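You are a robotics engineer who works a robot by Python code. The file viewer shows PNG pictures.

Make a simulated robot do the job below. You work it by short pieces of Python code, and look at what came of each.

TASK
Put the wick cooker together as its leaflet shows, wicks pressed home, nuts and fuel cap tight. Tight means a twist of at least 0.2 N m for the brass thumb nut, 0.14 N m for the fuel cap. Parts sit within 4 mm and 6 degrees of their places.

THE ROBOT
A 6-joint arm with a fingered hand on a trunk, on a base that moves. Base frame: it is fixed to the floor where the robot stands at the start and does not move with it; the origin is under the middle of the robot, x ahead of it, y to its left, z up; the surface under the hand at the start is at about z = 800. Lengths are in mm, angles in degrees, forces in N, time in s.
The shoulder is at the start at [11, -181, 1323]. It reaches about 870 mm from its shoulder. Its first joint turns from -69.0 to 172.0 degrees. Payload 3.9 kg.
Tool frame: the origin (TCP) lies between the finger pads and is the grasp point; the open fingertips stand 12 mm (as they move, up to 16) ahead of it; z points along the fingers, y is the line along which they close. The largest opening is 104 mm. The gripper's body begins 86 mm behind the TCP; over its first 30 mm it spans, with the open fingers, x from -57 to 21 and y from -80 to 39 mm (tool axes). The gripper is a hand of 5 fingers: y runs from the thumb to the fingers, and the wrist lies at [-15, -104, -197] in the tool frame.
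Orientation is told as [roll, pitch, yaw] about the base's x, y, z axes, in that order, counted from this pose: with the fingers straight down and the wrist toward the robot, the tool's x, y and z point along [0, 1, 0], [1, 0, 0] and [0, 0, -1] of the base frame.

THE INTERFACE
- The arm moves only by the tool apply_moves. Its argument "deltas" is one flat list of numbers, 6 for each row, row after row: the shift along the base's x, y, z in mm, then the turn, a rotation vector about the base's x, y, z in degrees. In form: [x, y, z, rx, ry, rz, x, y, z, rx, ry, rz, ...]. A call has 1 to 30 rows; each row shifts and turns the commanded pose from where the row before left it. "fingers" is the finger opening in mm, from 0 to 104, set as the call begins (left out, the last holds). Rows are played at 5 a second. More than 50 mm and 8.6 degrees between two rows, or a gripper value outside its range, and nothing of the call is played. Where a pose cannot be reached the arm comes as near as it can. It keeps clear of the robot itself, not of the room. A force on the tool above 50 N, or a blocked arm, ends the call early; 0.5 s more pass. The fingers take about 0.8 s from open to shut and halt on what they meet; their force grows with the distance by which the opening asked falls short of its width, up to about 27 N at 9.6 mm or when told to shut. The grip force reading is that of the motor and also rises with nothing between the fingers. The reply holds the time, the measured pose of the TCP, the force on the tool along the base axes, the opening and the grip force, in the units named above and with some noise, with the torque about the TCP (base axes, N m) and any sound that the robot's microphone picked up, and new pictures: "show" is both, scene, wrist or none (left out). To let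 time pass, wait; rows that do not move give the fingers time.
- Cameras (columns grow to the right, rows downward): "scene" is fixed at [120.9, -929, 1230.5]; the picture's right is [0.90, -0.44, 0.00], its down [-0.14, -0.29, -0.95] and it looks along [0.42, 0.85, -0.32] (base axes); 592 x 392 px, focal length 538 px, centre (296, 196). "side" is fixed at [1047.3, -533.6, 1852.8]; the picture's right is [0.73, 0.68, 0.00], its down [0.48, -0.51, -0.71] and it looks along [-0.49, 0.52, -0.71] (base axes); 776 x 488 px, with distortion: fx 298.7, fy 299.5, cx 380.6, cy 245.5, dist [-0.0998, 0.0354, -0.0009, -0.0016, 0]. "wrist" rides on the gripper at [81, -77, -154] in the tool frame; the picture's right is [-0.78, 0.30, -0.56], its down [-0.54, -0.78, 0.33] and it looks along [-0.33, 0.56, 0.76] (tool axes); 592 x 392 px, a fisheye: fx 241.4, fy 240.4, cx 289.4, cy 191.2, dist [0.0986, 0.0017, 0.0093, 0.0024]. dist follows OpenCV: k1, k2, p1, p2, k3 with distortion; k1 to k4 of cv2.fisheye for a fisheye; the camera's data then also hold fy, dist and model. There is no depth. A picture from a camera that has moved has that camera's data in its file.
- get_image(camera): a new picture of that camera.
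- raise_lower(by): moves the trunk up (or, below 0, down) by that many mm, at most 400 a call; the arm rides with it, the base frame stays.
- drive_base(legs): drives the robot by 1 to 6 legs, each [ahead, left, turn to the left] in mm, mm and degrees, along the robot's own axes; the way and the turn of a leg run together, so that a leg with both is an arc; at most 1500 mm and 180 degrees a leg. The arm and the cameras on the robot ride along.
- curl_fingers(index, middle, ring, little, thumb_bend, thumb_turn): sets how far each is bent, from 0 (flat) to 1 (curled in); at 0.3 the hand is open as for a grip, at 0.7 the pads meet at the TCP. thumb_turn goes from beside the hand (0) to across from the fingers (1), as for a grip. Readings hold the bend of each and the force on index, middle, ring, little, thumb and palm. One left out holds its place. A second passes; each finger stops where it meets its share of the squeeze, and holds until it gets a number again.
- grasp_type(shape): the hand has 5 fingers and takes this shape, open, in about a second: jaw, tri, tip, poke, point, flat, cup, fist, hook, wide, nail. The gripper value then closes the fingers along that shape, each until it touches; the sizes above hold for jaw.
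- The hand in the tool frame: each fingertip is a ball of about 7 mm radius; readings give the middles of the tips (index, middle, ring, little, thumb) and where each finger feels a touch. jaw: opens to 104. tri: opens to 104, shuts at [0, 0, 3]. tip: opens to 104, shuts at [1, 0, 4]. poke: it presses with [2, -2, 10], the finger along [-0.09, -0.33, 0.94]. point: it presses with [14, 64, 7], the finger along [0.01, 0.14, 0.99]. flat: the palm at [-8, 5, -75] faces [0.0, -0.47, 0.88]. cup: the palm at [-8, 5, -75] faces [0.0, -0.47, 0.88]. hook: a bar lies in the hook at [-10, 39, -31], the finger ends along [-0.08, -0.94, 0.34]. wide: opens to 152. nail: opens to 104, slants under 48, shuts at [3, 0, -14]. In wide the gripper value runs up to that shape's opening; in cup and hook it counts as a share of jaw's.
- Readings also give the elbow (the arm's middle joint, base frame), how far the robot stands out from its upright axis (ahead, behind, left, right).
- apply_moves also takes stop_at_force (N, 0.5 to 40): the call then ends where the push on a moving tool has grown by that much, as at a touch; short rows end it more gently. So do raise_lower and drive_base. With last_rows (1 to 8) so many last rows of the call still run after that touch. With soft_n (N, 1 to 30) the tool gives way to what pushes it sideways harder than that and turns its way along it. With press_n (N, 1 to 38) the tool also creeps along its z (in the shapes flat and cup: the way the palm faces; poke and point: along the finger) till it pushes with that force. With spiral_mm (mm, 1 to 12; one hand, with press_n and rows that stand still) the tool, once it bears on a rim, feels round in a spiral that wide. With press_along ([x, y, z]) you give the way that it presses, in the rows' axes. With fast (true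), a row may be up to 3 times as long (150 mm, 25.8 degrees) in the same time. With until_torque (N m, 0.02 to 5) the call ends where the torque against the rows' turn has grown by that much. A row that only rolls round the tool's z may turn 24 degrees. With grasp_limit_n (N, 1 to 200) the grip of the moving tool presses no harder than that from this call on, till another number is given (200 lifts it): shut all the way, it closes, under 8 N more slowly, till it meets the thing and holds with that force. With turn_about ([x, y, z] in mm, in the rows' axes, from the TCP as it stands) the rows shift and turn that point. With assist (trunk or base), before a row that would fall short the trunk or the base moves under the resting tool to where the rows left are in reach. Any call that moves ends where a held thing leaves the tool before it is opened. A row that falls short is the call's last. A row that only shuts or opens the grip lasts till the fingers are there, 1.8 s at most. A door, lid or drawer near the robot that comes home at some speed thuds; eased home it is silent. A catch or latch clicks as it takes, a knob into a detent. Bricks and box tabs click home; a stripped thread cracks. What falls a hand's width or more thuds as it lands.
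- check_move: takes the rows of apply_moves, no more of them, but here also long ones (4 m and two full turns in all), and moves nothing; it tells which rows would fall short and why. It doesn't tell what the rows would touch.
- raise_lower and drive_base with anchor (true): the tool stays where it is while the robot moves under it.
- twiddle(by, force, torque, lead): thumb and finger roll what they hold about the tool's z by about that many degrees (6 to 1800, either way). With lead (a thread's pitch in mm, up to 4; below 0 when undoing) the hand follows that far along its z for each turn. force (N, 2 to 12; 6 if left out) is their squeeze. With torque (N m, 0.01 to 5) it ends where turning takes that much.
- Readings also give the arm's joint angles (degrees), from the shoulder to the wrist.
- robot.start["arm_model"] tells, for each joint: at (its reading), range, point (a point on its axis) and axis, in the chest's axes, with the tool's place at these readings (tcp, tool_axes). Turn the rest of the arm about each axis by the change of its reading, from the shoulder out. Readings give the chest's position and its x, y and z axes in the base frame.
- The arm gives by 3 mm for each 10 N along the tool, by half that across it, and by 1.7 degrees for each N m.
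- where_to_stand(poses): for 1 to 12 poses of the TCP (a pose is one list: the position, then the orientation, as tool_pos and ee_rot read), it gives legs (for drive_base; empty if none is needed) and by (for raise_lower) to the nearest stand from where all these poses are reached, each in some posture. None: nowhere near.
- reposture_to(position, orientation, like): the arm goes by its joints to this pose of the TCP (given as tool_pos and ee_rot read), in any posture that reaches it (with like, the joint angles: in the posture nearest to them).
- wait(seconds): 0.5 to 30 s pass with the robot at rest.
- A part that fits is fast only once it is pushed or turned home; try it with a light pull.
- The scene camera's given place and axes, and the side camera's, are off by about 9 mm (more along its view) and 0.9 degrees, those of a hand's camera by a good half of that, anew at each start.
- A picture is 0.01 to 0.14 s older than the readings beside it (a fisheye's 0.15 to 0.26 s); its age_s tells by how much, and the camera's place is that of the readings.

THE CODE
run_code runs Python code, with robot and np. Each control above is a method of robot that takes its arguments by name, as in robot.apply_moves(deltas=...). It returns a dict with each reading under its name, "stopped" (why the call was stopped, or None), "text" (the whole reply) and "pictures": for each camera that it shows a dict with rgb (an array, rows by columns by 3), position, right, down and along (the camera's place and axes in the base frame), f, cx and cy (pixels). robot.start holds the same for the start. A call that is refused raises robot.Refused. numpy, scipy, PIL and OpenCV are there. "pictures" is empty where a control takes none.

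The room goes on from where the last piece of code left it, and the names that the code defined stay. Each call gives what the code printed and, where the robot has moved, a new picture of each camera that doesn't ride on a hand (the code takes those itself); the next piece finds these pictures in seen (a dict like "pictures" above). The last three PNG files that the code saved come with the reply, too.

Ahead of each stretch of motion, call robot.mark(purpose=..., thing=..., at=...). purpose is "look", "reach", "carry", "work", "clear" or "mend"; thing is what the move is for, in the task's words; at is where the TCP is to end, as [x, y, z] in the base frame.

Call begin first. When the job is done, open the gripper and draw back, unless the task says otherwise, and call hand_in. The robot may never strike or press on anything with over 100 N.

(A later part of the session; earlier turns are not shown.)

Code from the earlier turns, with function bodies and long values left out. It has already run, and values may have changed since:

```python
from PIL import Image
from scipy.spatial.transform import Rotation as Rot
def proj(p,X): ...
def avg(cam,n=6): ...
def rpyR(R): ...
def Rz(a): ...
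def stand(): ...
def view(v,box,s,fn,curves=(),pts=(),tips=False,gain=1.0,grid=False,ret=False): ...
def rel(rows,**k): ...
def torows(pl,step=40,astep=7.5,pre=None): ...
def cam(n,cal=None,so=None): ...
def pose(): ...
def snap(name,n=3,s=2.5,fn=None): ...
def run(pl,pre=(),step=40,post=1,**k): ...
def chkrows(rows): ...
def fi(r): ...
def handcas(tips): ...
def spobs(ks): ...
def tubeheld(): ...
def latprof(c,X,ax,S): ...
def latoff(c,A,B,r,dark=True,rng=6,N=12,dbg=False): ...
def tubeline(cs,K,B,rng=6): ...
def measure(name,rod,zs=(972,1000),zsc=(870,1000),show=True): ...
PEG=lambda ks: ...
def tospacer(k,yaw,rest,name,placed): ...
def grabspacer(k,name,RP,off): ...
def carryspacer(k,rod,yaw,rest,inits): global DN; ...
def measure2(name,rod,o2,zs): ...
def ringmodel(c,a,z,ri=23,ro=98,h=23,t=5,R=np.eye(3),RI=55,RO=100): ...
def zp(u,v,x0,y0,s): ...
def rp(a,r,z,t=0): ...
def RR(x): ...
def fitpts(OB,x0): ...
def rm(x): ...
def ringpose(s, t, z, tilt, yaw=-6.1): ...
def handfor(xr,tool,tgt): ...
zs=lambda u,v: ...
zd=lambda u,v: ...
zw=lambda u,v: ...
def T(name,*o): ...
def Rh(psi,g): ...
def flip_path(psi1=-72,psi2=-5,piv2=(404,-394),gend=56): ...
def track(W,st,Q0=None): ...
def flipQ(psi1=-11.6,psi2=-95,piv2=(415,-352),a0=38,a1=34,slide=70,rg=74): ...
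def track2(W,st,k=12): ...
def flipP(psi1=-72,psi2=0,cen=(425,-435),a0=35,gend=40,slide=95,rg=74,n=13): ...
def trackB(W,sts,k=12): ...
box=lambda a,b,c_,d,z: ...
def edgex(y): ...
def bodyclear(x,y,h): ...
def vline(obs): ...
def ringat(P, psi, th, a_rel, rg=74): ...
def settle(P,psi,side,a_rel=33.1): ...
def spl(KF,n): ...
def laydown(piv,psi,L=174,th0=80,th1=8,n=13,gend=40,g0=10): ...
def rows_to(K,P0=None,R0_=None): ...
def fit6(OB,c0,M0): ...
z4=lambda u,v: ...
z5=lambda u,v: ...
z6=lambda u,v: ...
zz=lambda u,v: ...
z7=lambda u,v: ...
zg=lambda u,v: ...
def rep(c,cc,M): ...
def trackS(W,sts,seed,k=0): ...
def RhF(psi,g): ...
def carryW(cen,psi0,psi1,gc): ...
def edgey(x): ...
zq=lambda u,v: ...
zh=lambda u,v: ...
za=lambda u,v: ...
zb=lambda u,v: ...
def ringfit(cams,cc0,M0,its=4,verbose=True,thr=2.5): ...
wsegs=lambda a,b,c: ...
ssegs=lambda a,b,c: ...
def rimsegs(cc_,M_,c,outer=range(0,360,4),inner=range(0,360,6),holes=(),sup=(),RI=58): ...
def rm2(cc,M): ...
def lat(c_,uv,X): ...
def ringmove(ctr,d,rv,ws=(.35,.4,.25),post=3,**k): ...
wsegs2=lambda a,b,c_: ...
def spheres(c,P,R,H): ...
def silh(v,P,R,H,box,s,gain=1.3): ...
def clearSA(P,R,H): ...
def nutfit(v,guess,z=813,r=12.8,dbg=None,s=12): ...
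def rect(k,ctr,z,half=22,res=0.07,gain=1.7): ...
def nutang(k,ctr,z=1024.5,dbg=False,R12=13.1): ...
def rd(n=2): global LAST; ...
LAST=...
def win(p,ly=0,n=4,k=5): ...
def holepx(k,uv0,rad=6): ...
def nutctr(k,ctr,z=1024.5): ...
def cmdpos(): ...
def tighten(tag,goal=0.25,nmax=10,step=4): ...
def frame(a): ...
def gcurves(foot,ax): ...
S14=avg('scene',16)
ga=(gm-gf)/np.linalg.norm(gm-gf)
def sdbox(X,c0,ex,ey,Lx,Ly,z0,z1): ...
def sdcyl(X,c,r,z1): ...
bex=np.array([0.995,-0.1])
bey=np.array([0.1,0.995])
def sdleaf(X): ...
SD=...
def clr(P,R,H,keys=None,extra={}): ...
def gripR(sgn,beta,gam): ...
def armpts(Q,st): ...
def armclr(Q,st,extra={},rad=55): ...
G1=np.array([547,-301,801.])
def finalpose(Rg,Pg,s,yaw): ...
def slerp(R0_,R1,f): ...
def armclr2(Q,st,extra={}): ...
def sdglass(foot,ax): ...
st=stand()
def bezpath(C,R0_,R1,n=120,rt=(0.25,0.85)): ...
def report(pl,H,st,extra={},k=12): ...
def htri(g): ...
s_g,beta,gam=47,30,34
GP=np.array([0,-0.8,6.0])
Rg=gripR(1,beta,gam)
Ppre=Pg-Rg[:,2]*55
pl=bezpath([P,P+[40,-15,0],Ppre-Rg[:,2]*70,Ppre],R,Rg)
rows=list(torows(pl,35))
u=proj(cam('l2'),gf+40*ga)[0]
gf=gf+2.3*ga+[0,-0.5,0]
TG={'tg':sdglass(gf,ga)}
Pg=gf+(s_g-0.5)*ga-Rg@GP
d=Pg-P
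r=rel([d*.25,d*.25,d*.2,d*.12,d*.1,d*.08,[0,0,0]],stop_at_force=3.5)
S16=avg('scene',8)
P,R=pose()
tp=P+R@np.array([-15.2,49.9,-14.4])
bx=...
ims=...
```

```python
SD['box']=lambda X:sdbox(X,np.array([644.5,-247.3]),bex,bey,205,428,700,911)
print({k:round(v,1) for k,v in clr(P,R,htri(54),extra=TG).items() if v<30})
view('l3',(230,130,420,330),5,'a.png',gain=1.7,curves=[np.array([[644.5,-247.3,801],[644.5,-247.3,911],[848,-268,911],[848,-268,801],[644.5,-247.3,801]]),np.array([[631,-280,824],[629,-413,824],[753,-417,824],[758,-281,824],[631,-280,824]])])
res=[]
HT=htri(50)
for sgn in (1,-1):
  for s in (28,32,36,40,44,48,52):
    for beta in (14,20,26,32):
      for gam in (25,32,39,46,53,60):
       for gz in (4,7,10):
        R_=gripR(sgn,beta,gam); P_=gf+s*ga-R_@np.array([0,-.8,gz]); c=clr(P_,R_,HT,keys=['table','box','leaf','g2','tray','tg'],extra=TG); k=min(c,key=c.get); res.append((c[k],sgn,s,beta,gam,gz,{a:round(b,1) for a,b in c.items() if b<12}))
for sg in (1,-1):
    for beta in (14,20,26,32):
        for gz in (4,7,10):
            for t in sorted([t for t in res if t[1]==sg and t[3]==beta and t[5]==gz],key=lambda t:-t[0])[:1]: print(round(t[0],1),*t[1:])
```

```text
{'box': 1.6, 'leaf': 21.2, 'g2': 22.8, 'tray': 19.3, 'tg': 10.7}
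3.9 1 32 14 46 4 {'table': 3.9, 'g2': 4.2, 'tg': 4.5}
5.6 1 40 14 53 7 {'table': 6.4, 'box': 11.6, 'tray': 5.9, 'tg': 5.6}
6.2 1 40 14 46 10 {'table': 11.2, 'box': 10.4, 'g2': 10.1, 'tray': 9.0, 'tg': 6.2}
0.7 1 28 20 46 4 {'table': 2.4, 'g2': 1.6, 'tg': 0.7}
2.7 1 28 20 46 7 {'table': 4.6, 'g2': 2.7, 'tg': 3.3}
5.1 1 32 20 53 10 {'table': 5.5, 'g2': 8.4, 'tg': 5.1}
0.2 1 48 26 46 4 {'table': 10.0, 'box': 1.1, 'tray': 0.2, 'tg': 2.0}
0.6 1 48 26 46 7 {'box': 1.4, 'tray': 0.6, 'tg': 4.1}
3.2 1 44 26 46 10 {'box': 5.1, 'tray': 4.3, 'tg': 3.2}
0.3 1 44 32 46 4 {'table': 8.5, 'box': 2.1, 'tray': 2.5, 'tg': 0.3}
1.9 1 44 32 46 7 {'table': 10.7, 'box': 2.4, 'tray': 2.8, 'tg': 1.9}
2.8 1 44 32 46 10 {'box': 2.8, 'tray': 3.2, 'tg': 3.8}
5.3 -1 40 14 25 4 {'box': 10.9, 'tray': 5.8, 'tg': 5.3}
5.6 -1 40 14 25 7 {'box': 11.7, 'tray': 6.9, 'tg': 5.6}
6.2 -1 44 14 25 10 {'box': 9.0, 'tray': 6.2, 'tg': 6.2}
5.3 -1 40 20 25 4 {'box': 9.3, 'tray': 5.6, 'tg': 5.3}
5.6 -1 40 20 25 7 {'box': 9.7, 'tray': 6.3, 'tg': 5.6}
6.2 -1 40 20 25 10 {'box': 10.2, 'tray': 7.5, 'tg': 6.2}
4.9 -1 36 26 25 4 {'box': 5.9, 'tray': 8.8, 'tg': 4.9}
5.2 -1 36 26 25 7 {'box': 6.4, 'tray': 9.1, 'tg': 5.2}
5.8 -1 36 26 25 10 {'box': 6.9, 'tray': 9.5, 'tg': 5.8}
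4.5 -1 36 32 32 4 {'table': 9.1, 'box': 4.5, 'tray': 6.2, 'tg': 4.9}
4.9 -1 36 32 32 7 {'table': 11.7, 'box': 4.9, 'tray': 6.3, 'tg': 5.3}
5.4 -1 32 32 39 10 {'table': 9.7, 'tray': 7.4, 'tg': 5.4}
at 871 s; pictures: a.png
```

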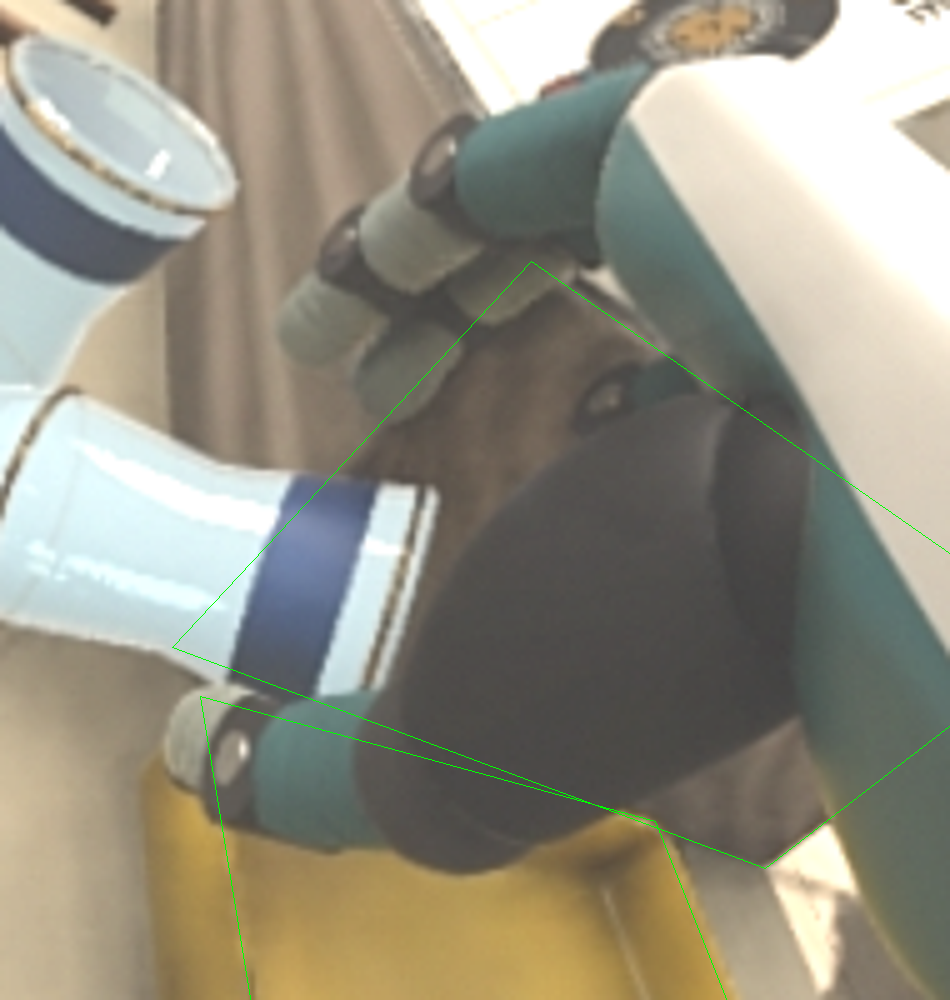

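```python
HT=htri(49); res=[]
for s in range(32,48,2):
    for beta in (16,18,20,22):
      for gam in (38,42,46,50):
       for gz in (6,8):
        R_=gripR(1,beta,gam); P_=gf+s*ga-R_@np.array([0,-.8,gz]); c=clr(P_,R_,HT,keys=['table','box','leaf','g2','tray','tg'],extra=TG); k=min(c,key=c.get); res.append((c[k],s,beta,gam,gz,{a:round(b,1) for a,b in c.items() if b<12}))
for beta in (16,18,20,22):
    for gz in (6,8):
        for t in sorted([t for t in res if t[2]==beta and t[4]==gz],key=lambda t:-t[0])[:2]: print(round(t[0],1),*t[1:])
s_g,beta,gam=40,18,45; GP=np.array([0,-.8,8.]); Rg=gripR(1,beta,gam); Pg=gf+s_g*ga-Rg@GP; print(Pg,rpyR(Rg))
X=HT[:,:3]@Rg.T+Pg; dd=TG['tg'](X)-HT[:,3]; print(np.c_[HT,dd][np.argsort(dd)[:8]].round(1))
P,R=pose()
pl=bezpath([P,P+[-10,-6,2],Pg-Rg[:,2]*26,Pg-Rg[:,2]*20],R,Rg); report(pl,HT,st,TG,k=6)
for d_ in (20,10,0): print(d_,{k:round(v,1) for k,v in clr(Pg-Rg[:,2]*d_,Rg,HT,extra=TG).items() if v<30})
rows=list(torows(pl,12,5))+[np.r_[Rg[:,2]*10,0,0,0]]*2; print(chkrows(rows))
```

```text
4.4 34 16 42 6 {'table': 8.0, 'g2': 5.0, 'tg': 4.4}
4.4 34 16 50 6 {'table': 5.0, 'g2': 7.7, 'tray': 11.3, 'tg': 4.4}
5.1 38 16 50 8 {'table': 7.8, 'g2': 10.7, 'tray': 8.6, 'tg': 5.1}
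5.1 38 16 38 8 {'box': 9.1, 'g2': 6.8, 'tg': 5.1}
3.2 32 18 42 6 {'table': 7.3, 'g2': 4.3, 'tg': 3.2}
3.2 32 18 50 6 {'table': 4.2, 'g2': 6.2, 'tg': 3.2}
4.6 34 18 42 8 {'table': 9.6, 'g2': 5.9, 'tg': 4.6}
4.6 34 18 50 8 {'table': 6.4, 'g2': 8.6, 'tray': 11.8, 'tg': 4.6}
1.7 46 20 46 6 {'table': 11.0, 'box': 3.7, 'tray': 2.4, 'tg': 1.7}
1.7 46 20 42 6 {'box': 2.6, 'tray': 3.6, 'tg': 1.7}
3.3 32 20 46 8 {'table': 7.2, 'g2': 6.5, 'tg': 3.3}
3.3 32 20 38 8 {'table': 10.5, 'g2': 3.9, 'tg': 3.3}
1.4 46 22 46 6 {'table': 11.0, 'box': 3.6, 'tray': 2.3, 'tg': 1.4}
1.4 46 22 42 6 {'box': 2.5, 'tray': 3.5, 'tg': 1.4}
2.7 46 22 42 8 {'box': 2.7, 'tray': 3.9, 'tg': 3.2}
2.7 46 22 46 8 {'box': 3.9, 'tray': 2.7, 'tg': 3.2}
[ 617.1 -262.8  841.9] [-12.  -40.9  83.3]
[[-26.    0.  -39.    8.5   3.3]
 [-26.    0.  -39.    8.    3.8]
 [-26.2   4.8 -39.6   8.6   4.1]
 [  0.  -31.5   3.    7.5   5.3]
 [-26.4   9.6 -40.2   8.7   5.4]
 [ -8.5  31.5   4.    7.    6.7]
 [  8.5  31.5   4.    7.    6.8]
 [-26.6  14.4 -40.8   8.8   7.3]]
[ 621. -279.  866.] [  4. -31.  78.] [ 57  26   0  20  81 -96 -99  18] arm 78 {'table': 38, 'box': 2, 'leaf': 22, 'g2': 24, 'tray': 20, 'tg': 8}
[ 617. -281.  866.] [  0. -33.  78.] [  63   26    0    8   80  -95 -109    6] arm 83 {'table': 38, 'box': 8, 'leaf': 28, 'g2': 23, 'tray': 21, 'tg': 10}
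[ 614. -281.  866.] [ -4. -36.  80.] [  64   27    0    2   83  -94 -116    0] arm 79 {'table': 35, 'box': 12, 'leaf': 33, 'g2': 22, 'tray': 21, 'tg': 12}
[ 612. -281.  864.] [ -8. -39.  82.] [  65   28    0    2   85  -94 -121  -99] arm 83 {'table': 33, 'box': 14, 'leaf': 36, 'g2': 21, 'tray': 20, 'tg': 13}
[ 611. -279.  861.] [-11. -40.  83.] [  64   28    0    2   87  -94 -124  -99] arm 81 {'table': 30, 'box': 15, 'leaf': 38, 'g2': 19, 'tray': 19, 'tg': 13}
[ 611. -277.  859.] [-12. -41.  83.] [  64   28    0    2   89  -94 -126  -99] arm 77 {'table': 27, 'box': 15, 'leaf': 38, 'g2': 17, 'tray': 17, 'tg': 12}
[ 611. -275.  857.] [-12. -41.  83.] [  63   28    0    2   89  -94 -125  -99] arm 72 {'table': 25, 'box': 14, 'leaf': 38, 'g2': 16, 'tray': 15, 'tg': 11}
20 {'table': 25.4, 'box': 14.3, 'g2': 16.9, 'tray': 15.9, 'tg': 11.7}
10 {'table': 18.0, 'box': 11.3, 'g2': 13.8, 'tray': 11.2, 'tg': 8.0}
0 {'table': 10.6, 'box': 9.2, 'g2': 10.7, 'tray': 8.3, 'tg': 3.3}
every row is in reach
at 871 s; pictures: scene, side
```

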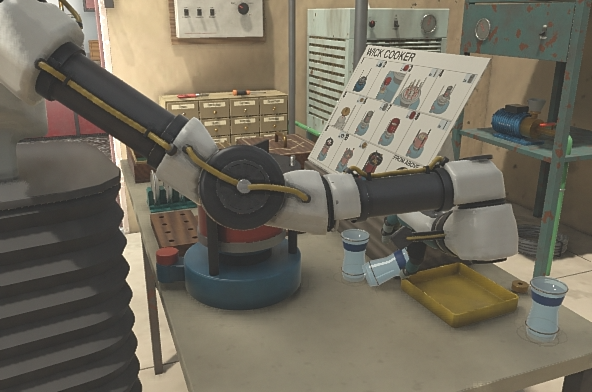

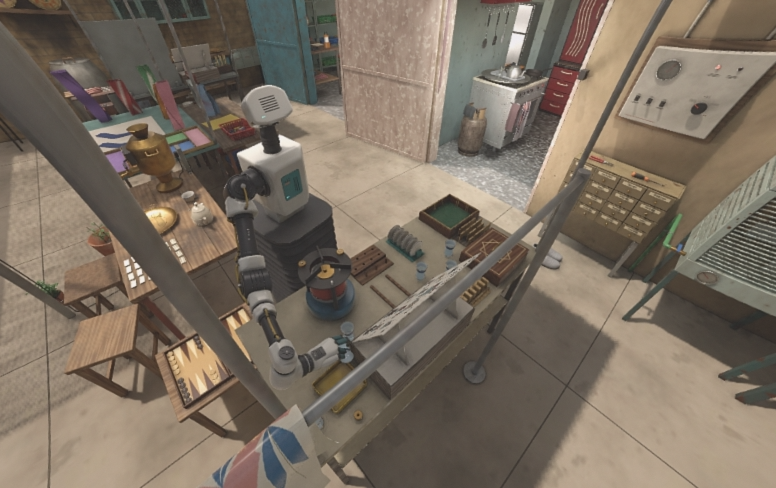

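```python
print(LAST['joint angles'],LAST['chest position'],LAST['chest axes'],stand())
s_g,beta,gam=37,18,43; GP=np.array([0,-.8,8.]); Rg=gripR(1,beta,gam); Pg=gf+s_g*ga-Rg@GP; print(Pg,rpyR(Rg),{k:round(v,1) for k,v in clr(Pg,Rg,HT,extra=TG).items() if v<30})
def finalpose2(Rg,s,yaw,under):
    Rup=Rot.align_vectors([[0,0,1.]],[ga])[0]; Rup=Rot.from_rotvec(Rup.as_rotvec()*(1-np.radians(under)/Rup.magnitude())).as_matrix(); M_=Rz(yaw)@Rup; Rf=M_@Rg; a=M_@ga
    foot=G1+[0,0,19.5*np.sin(np.radians(under))]
    return foot+s*a-Rf@GP,Rf,foot,a
for t in (-74,-100,-125,-150):
    st2=(*st[:3],t)
    for yaw in (-20,-10,0,10):
        Pf,Rf,ft,a=finalpose2(Rg,s_g,yaw,8)
        W_=[(Pg-Rg[:,2]*20,Rg),(Pg,Rg)]+[(Pg+(Pf-Pg)*f+[0,0,50*np.sin(np.pi*f)],slerp(Rg,Rf,f)) for f in (.2,.4,.6,.8,1)]+[(Pf-Rf[:,2]*60,Rf)]
        o=track(W_,st2,LAST['joint angles']); print(t,yaw,o[:,7].round(),o[1,:7].round(),o[6,:7].round(),armclr2(o[:,:7],st2).min().round(),{k:int(v) for k,v in clr(Pf,Rf,htri(60)).items() if v<45})
```

```text
[44.2, 28.0, 0.0, 47.2, 88.5, -95.1, -85.8] [30.9, -48.4, 1248.1] [[0.9963, 0.0804, -0.0316], [-0.0804, 0.9968, 0.0032], [0.0318, -0.0006, 0.9995]] (50.8, -42.9, 4.3, -74.90000000000009)
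[ 614.7 -261.3  840.9] [-11.2 -39.2  82. ] {'table': 10.3, 'box': 11.2, 'g2': 8.1, 'tray': 11.4, 'tg': 4.0}
-74 -20 [28. 28. 38. 32. 28. 29. 33. 22.] [  37.   28.    0.   45.   99.  -87. -102.] [ -15.   39.    0.  109.   88.  -25. -124.] 54.0 {'table': 6, 'g2': 43, 'cooker': 35}
-74 -10 [28. 28. 38. 33. 28. 26. 27. 10.] [  37.   28.    0.   45.   99.  -87. -102.] [ -10.   45.    0.  102.  110.  -36. -142.] 54.0 {'table': 6}
-74 0 [28. 28. 36. 33. 29. 27. 22. 10.] [  37.   28.    0.   45.   99.  -87. -102.] [  -4.   45.    0.   93.  117.  -51. -150.] 54.0 {'table': 6}
-74 10 [28. 28. 33. 34. 30. 28. 17. 11.] [  37.   28.    0.   45.   99.  -87. -102.] [   4.   43.    0.   84.  117.  -67. -155.] 54.0 {'table': 6}
-100 -20 [29. 29. 36. 30. 25. 25. 30. 18.] [ 34.  30.   0.  54. 101. -86. -96.] [ -16.   42.    0.  113.   83.  -24. -115.] 54.0 {'table': 6, 'g2': 43, 'cooker': 35}
-100 -10 [29. 29. 36. 30. 25. 22. 23.  2.] [ 34.  30.   0.  54. 101. -86. -96.] [ -12.   49.    0.  106.  110.  -33. -137.] 54.0 {'table': 6}
-100 0 [29. 29. 37. 31. 26. 23. 23.  4.] [ 34.  30.   0.  54. 101. -86. -96.] [  -5.   49.    0.   97.  118.  -48. -147.] 54.0 {'table': 6}
-100 10 [29. 29. 34. 32. 28. 25. 20. 10.] [ 34.  30.   0.  54. 101. -86. -96.] [   2.   47.    0.   88.  119.  -65. -152.] 54.0 {'table': 6}
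-125 -20 [30. 30. 34. 27. 22. 21. 27. 15.] [ 32.  31.   0.  61. 102. -85. -91.] [ -17.   45.    0.  117.   78.  -22. -107.] 54.0 {'table': 6, 'g2': 43, 'cooker': 35}
-125 -10 [ 30.  30.  35.  28.  22.  18.  19. -99.] [ 32.  31.   0.  61. 102. -85. -91.] [ -13.   53.    0.  110.  110.  -30. -133.] 54.0 {'table': 6}
-125 0 [30. 30. 35. 29. 23. 20. 19. -3.] [ 32.  31.   0.  61. 102. -85. -91.] [  -6.   53.    0.  101.  121.  -45. -144.] 54.0 {'table': 6}
-125 10 [30. 30. 35. 30. 25. 22. 22.  4.] [ 32.  31.   0.  61. 102. -85. -91.] [   1.   50.    0.   92.  121.  -62. -149.] 54.0 {'table': 6}
-150 -20 [31. 31. 32. 25. 18. 17. 23. 12.] [ 32.  33.   0.  66. 103. -84. -86.] [-18.  49.   0. 120.  72. -21. -98.] 54.0 {'table': 6, 'g2': 43, 'cooker': 35}
-150 -10 [ 31.  31.  33.  26.  19.  14.  14. -99.] [ 32.  33.   0.  66. 103. -84. -86.] [ -14.   58.    0.  113.  111.  -26. -129.] 54.0 {'table': 6}
-150 0 [ 31.  31.  33.  27.  20.  16.  14. -99.] [ 32.  33.   0.  66. 103. -84. -86.] [  -7.   58.    0.  104.  123.  -42. -142.] 54.0 {'table': 6}
-150 10 [31. 31. 34. 28. 23. 19. 18. -2.] [ 32.  33.   0.  66. 103. -84. -86.] [   1.   54.    0.   96.  124.  -60. -147.] 54.0 {'table': 6}
at 871 s; pictures: none, as the robot has not moved
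```

```python
P,R=pose()
pl=bezpath([P,P+[-12,-6,2],Pg-Rg[:,2]*24,Pg-Rg[:,2]*15],R,Rg)
for p_,r_ in list(zip(pl['Ps'],pl['Rs']))[::17]: print({k:round(v,1) for k,v in clr(p_,r_,HT,extra=TG).items() if v<20})
r=run(pl,step=10,post=2,fingers=50); fi(r); print(r['joint angles'])
snap('l4',fn='a.png',s=2)
view('l4',(200,150,360,300),6,'b.png',gain=1.5,curves=gcurves(gf,ga),tips=True)
S16=avg('scene',8); view(S16,(340,215,450,300),9,'c.png',gain=1.4)
```

```text
{'box': 2.9, 'tg': 8.6}
{'box': 8.1, 'tg': 10.4}
{'box': 11.7, 'tg': 12.1}
{'box': 14.0, 'g2': 19.8, 'tg': 13.2}
{'box': 15.2, 'g2': 17.7, 'tg': 13.4}
{'box': 15.5, 'g2': 15.7, 'tray': 19.6, 'tg': 12.7}
{'box': 15.2, 'g2': 13.8, 'tray': 17.9, 'tg': 11.4}
{'box': 14.4, 'g2': 12.5, 'tray': 16.2, 'tg': 9.9}
t 872.8 P [611.1, -268.7, 854.6] rpy [-11.0, -39.2, 81.5] F [-0.3, 0.6, 0.4] M [0.0, 0.0, -0.02] gap 50.0 gf 0.1 heard None stop 
  tips [[9.0, 32.5, 4.2], [-9.2, 32.1, 5.0], [-25.1, -6.4, -54.9], [-37.1, -7.8, -62.5], [0.3, -33.0, 3.0]] 
  f [0.0, 0.1, 0.1, 0.0, 0.0, 0.0] touch None bend [0.51, 0.51, 0.95, 0.96, 0.5, 1.0] meanF [0.35, -0.07, -0.07]
[30.9, 31.4, 0.0, 59.7, 103.4, -83.9, -94.7]
at 873 s; pictures: scene, side, a.png, b.png, c.png
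```

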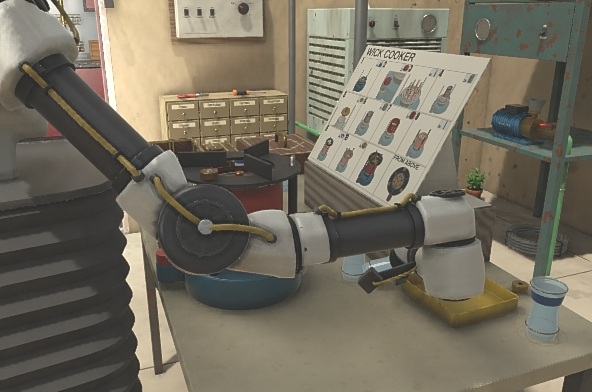

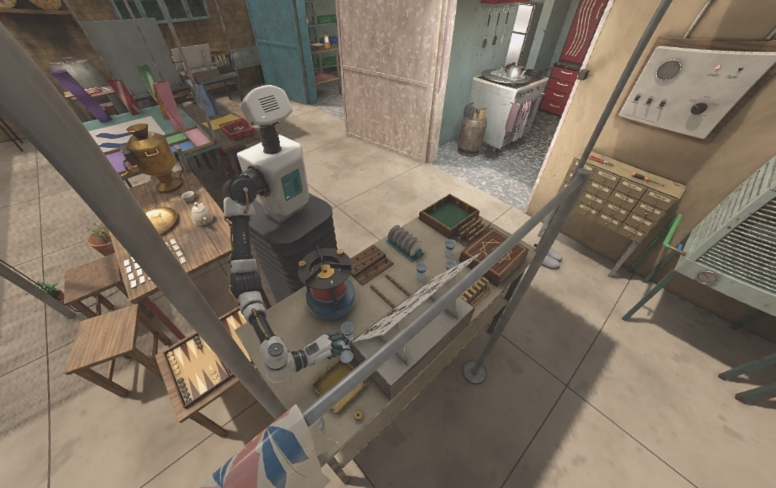

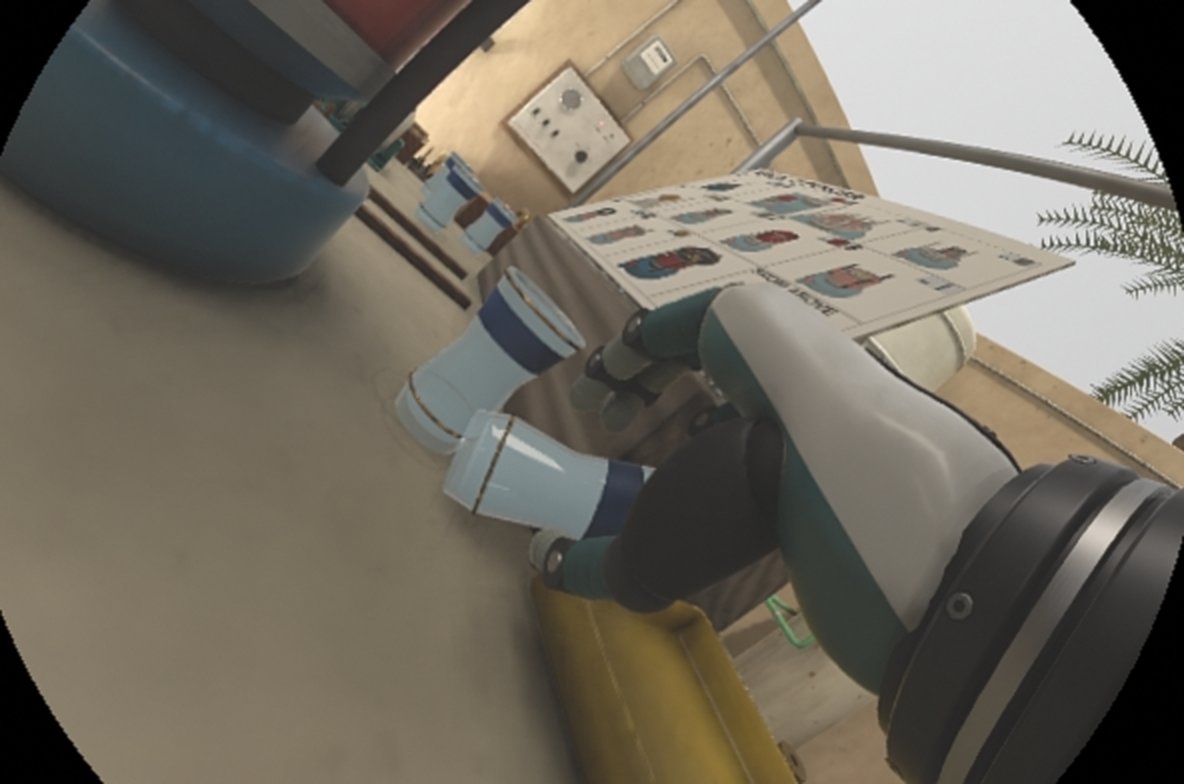

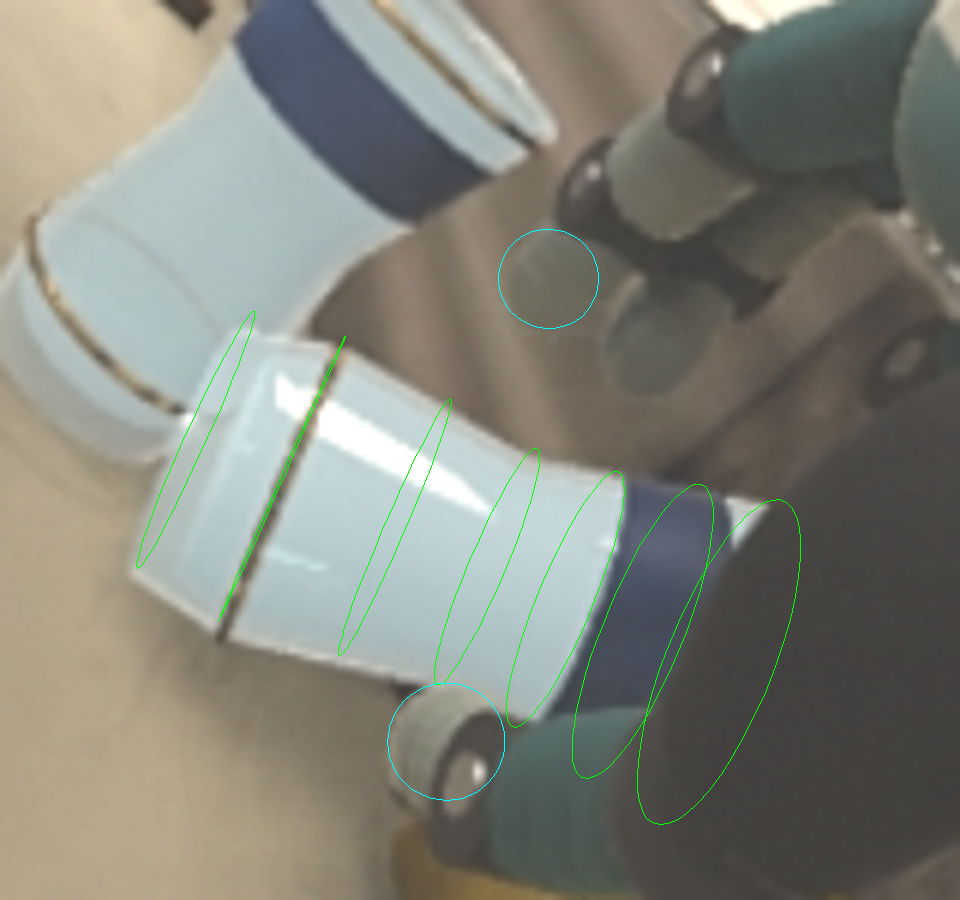

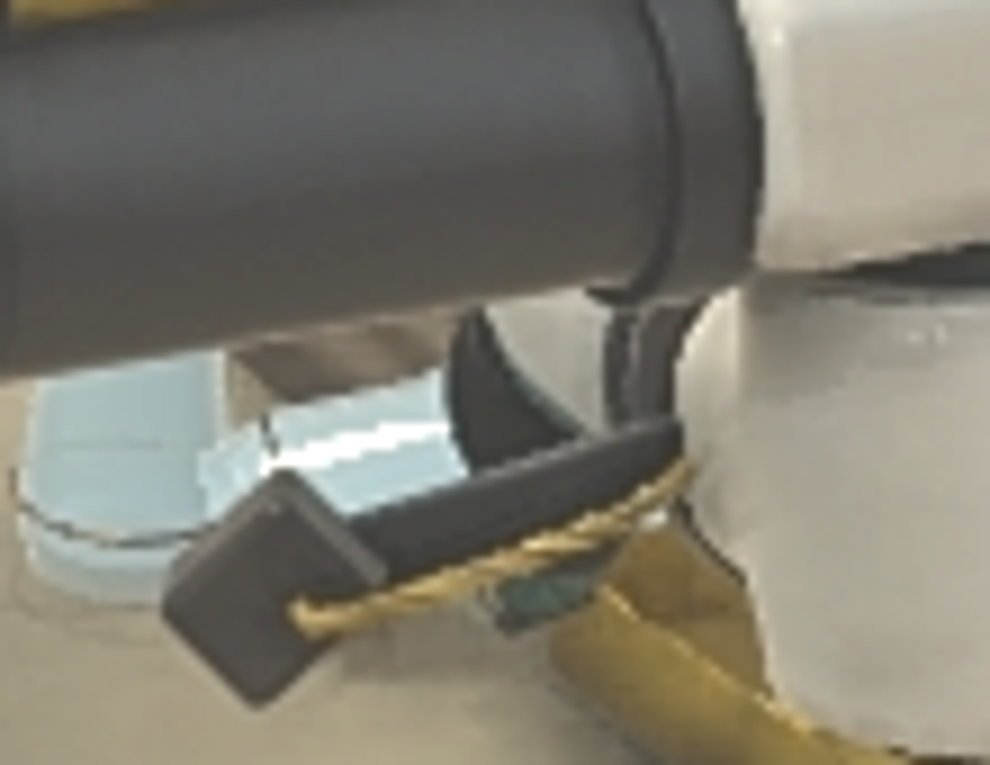

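```python
gf=gf+[0,0,-0.7]; TG={'tg':sdglass(gf,ga)}; GP=np.array([0,-.8,6.8]); Pg=gf+s_g*ga-Rg@GP
d=Pg-cmdpos(); print(d)
r=rel([d*.3,d*.3,d*.2,d*.12,d*.08,[0,0,0],[0,0,0]],stop_at_force=3.2); fi(r)
snap('l5'); P,R=cam('l5')['tool']; print('glass axis point in tool',(R.T@(gf+s_g*ga-P)).round(1))
view('l5',(200,150,360,300),6,'b.png',gain=1.5,curves=gcurves(gf,ga),tips=True)
```

```text
[  3.9   8.7 -14.4]
t 874.6 P [616.2, -260.7, 839.1] rpy [-10.9, -39.2, 81.5] F [0.2, -0.5, -1.0] M [0.0, 0.0, 0.01] gap 50.0 gf 0.2 heard None stop 
  tips [[9.0, 32.5, 4.2], [-9.2, 32.1, 5.0], [-25.1, -6.4, -54.9], [-37.1, -7.8, -62.5], [0.3, -33.0, 3.0]] 
  f [0.0, 0.0, 0.0, 0.0, 0.0, 0.0] touch None bend [0.51, 0.51, 0.95, 0.96, 0.5, 1.0] meanF [0.26, -0.16, -0.05]
glass axis point in tool [ 1.3 -0.8  5.9]
at 875 s; pictures: scene, side, b.png
```

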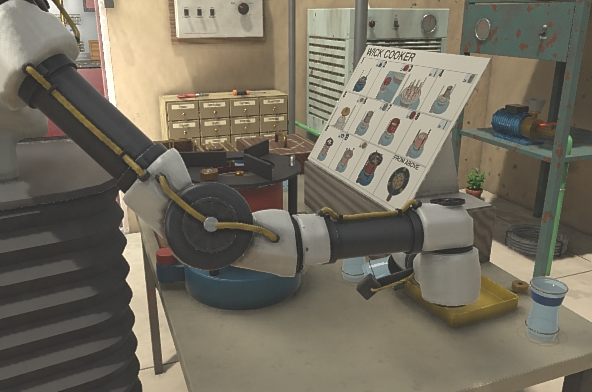

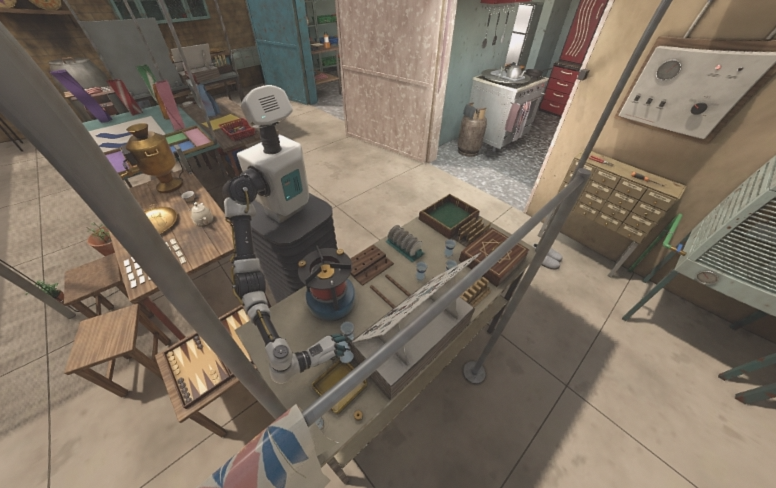

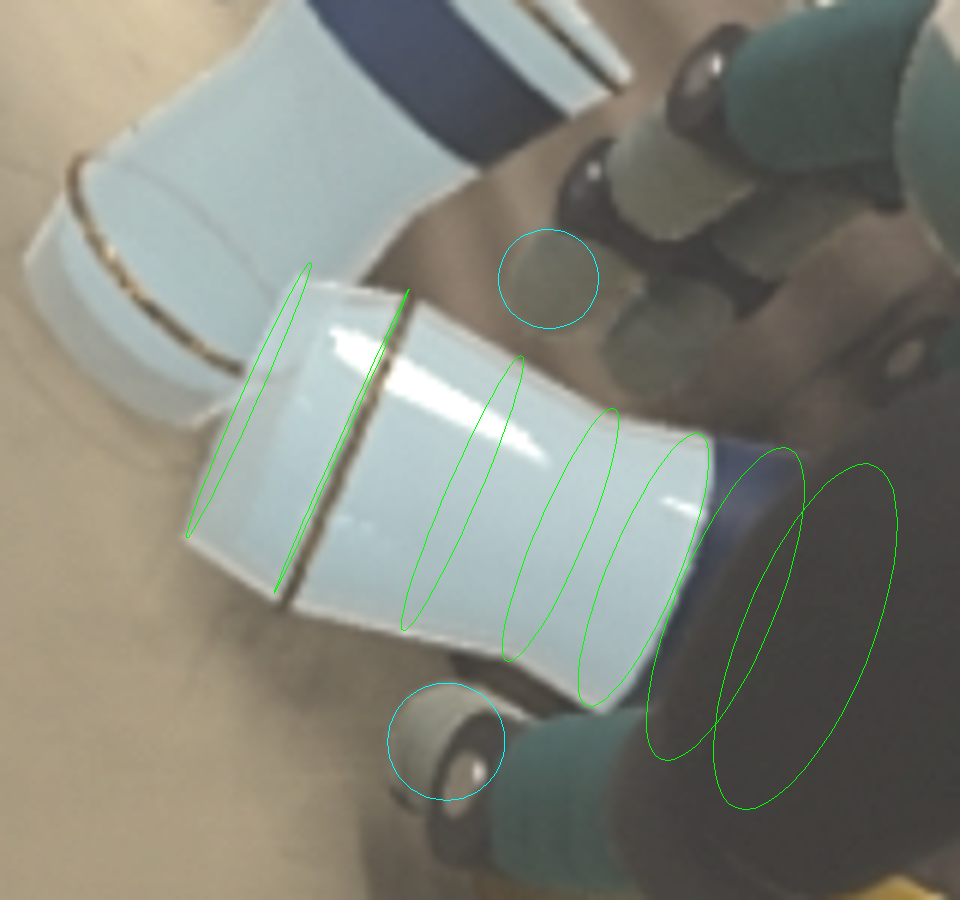

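```python
r=rel([[0,0,0]]*5,fingers=0,grasp_limit_n=8); fi(r)
snap('l6'); P,R=cam('l6')['tool']
view('l6',(200,150,360,300),6,'b.png',gain=1.5,curves=gcurves(gf,ga),tips=True)
```

```text
t 876.8 P [615.2, -260.4, 839.7] rpy [-11.0, -39.2, 81.5] F [0.6, 2.1, 2.8] M [0.04, -0.04, 0.0] gap 30.4 gf 7.6 heard None stop 
  tips [[8.6, 21.3, 3.6], [-8.9, 21.2, 3.7], [-25.8, -6.8, -63.2], [-35.6, -7.7, -69.1], [0.0, -24.3, 3.1]] 
  f [3.9, 4.2, 0.0, 0.1, 5.9, 0.0] touch [[8.9, 17.1, 3.6], [-9.9, 16.1, 3.7], None, None, [1.8, -18.5, 2.7]] bend [0.59, 0.59, 1.0, 1.0, 0.57, 1.0] meanF [0.22, 0.47, 1.13]
at 877 s; pictures: scene, side, b.png
```

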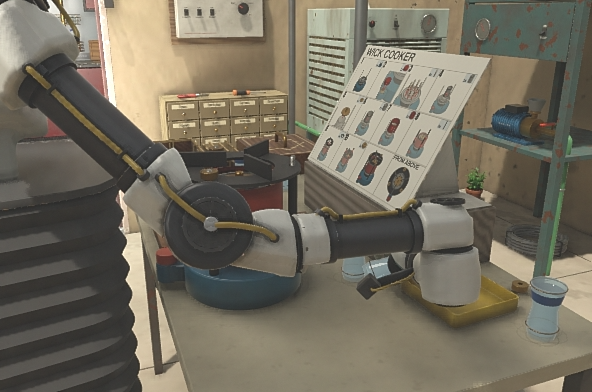

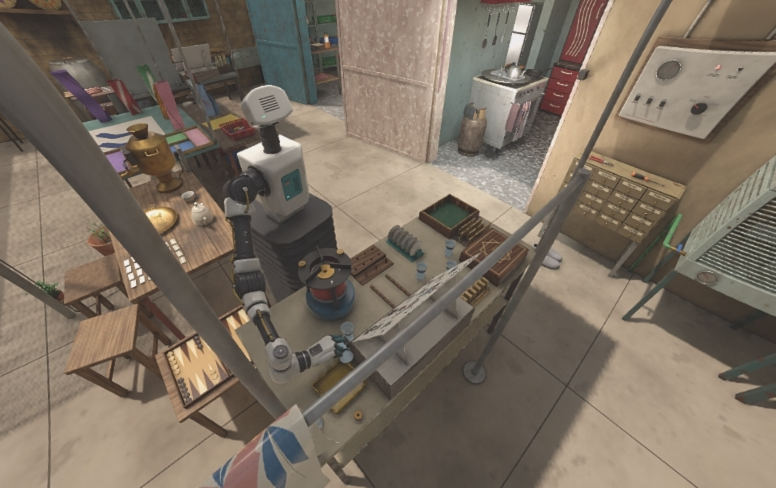

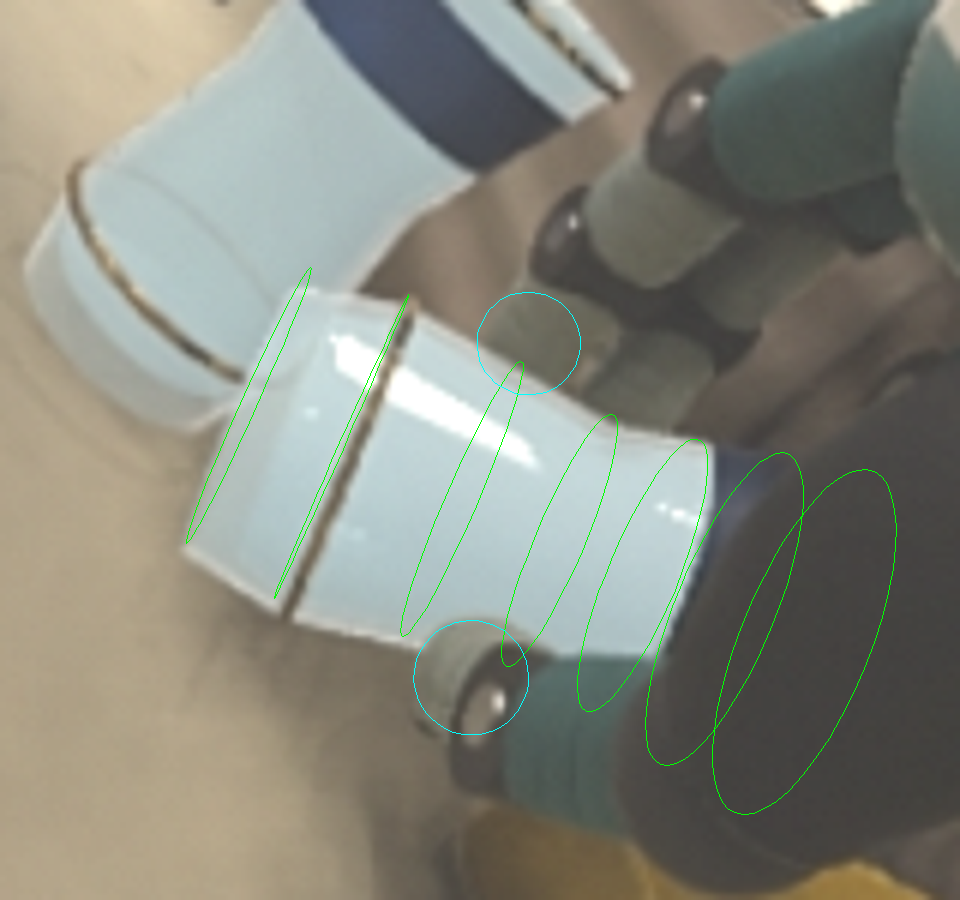

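```python
P,R=cam('l6')['tool']; gft=R.T@(gf+[0,-0.5,-0.7]-P); gat=R.T@ga; print(gft.round(1),gat.round(3))
r=rel([[-0.5,-2,3],[-1,-4,6],[-2,-6,8],[-1,-3,4],[0,0,0]]); fi(r)
snap('l7'); P,R=cam('l7')['tool']
view('l7',(200,150,360,300),6,'b.png',gain=1.5,curves=gcurves(P+R@gft,R@gat),tips=True)
```

```text
[36.1 -2.4 18. ] [-1.   0.  -0.3]
t 878.0 P [610.4, -275.3, 859.8] rpy [-11.0, -39.1, 81.3] F [-0.3, 1.4, -0.6] M [0.02, 0.01, 0.01] gap 30.4 gf 8.5 heard None stop 
  tips [[8.9, 21.4, 3.1], [-8.9, 21.2, 3.7], [-25.5, -5.3, -64.3], [-37.5, -5.8, -71.3], [0.0, -24.3, 3.1]] 
  f [3.4, 3.3, 0.1, 0.0, 7.0, 0.0] touch [[8.6, 15.9, 3.7], [-10.2, 16.0, 2.5], None, None, [0.7, -18.7, 2.8]] bend [0.59, 0.6, 1.0, 1.0, 0.57, 1.0] meanF None
at 878 s; pictures: scene, side, b.png
```

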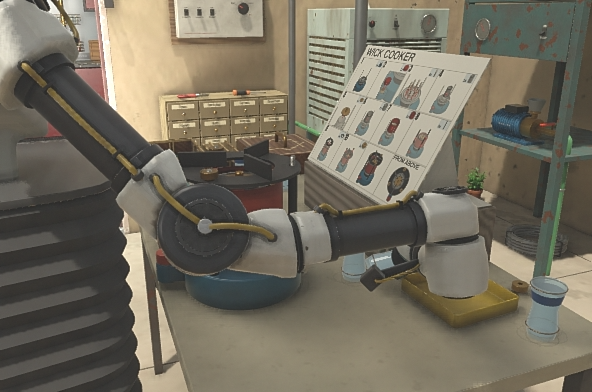

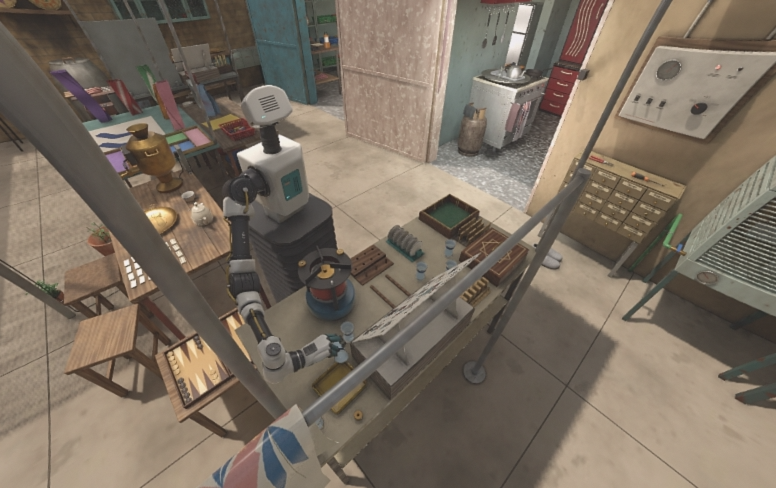

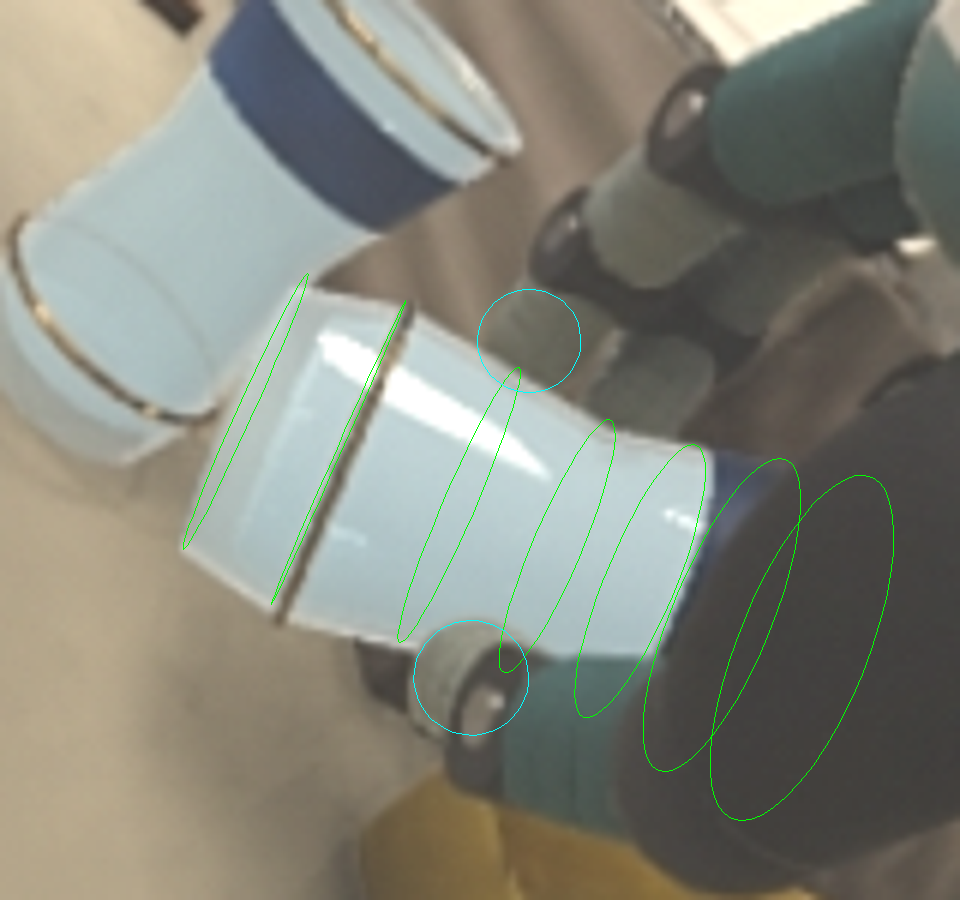

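```python
held=np.array([np.r_[gft+gat*h,r_] for h,r_ in ((12,23),(28,20),(44,19),(58,21),(70,25))])
def setpose(yaw,under,gft,gat,Rnow):
    a0=Rnow@gat; Rup=Rot.align_vectors([[0,0,1.]],[a0])[0]; Rup=Rot.from_rotvec(Rup.as_rotvec()*(1-np.radians(under)/Rup.magnitude())).as_matrix(); Rf=Rz(yaw)@Rup@Rnow
    foot=G1+[0,0,19.5*np.sin(np.radians(under))]; return foot-Rf@gft,Rf
P,R=pose(); st=stand()
for yaw in (-25,-18,-10):
    for under in (8,11):
        Pf,Rf=setpose(yaw,under,gft,gat,R); Hh=htri(36); X=Hh[:,:3]@Rf.T+Pf; i=(X[:,2]-Hh[:,3]).argmin()
        print(yaw,under,Pf.round(),np.round(rpyR(Rf)),{k:int(v) for k,v in clr(Pf,Rf,Hh).items() if v<60},Hh[i].round())
Pf,Rf=setpose(-20,11,gft,gat,R)
pl=bezpath([P,P+[-15,-18,22],Pf+[0,0,50],Pf+[0,0,14]],R,Rf,rt=(0.15,0.8))
report(pl,np.r_[htri(36),held],st,k=10)
rows=list(torows(pl,20,5)); print(len(rows),chkrows(rows+[[0,0,-16,0,0,0],np.r_[-Rf[:,2]*45,0,0,0]]))
```

```text
-25 8 [ 545. -302.  844.] [-66.  -6.  80.] {'table': 5, 'g2': 49, 'cooker': 29} [  81.  -77. -160.   20.]
-25 11 [ 546. -304.  845.] [-64.  -8.  80.] {'table': 11, 'g2': 49, 'cooker': 33} [  81.  -77. -160.   20.]
-18 8 [ 545. -303.  844.] [-66.  -6.  87.] {'table': 5, 'g2': 52, 'cooker': 37} [  81.  -77. -160.   20.]
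-18 11 [ 547. -304.  845.] [-64.  -8.  87.] {'table': 11, 'g2': 52, 'cooker': 40} [  81.  -77. -160.   20.]
-10 8 [ 545. -303.  844.] [-66.  -6.  95.] {'table': 5, 'g2': 53, 'cooker': 47} [  81.  -77. -160.   20.]
-10 11 [ 547. -304.  845.] [-64.  -8.  95.] {'table': 11, 'g2': 54, 'cooker': 50} [  81.  -77. -160.   20.]
[ 610. -275.  860.] [-11. -39.  81.] [ 34  31   0  52 102 -86 -98  29] arm 73 {'table': 19, 'box': 15, 'g2': 14, 'tray': 16}
[ 605. -281.  866.] [-17. -36.  83.] [ 27  33   0  64 103 -81 -96  34] arm 91 {'table': 24, 'box': 22, 'g2': 19, 'tray': 24}
[ 598. -285.  872.] [-25. -32.  85.] [ 19  36   0  77 104 -72 -97  36] arm 105 {'table': 26, 'box': 29, 'g2': 24, 'tray': 31}
[ 590. -290.  876.] [-34. -27.  87.] [ 11  40   0  88 102 -62 -99  32] arm 113 {'table': 28, 'box': 38, 'g2': 27, 'tray': 37}
[ 581. -293.  879.] [-43. -22.  87.] [   4   42    0   97   99  -51 -102   30] arm 116 {'table': 29, 'g2': 30}
[ 572. -297.  881.] [-50. -17.  87.] [  -3   44    0  104   95  -41 -104   28] arm 111 {'table': 29, 'g2': 34}
[ 564. -299.  881.] [-56. -13.  86.] [  -8   44    0  109   90  -34 -106   28] arm 100 {'table': 28, 'g2': 39}
[ 557. -301.  879.] [-60. -10.  85.] [ -11   44    0  111   86  -29 -108   28] arm 92 {'table': 26}
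[ 551. -303.  875.] [-63.  -9.  85.] [ -13   43    0  113   84  -26 -110   29] arm 88 {'table': 22}
[ 548. -304.  868.] [-64.  -8.  85.] [ -14   42    0  112   84  -25 -113   30] arm 87 {'table': 15, 'cooker': 39}
[ 546. -304.  859.] [-64.  -8.  85.] [ -14   41    0  111   86  -25 -116   31] arm 78 {'table': 6, 'cooker': 38}
14 every row is in reach
at 878 s; pictures: scene, side
```

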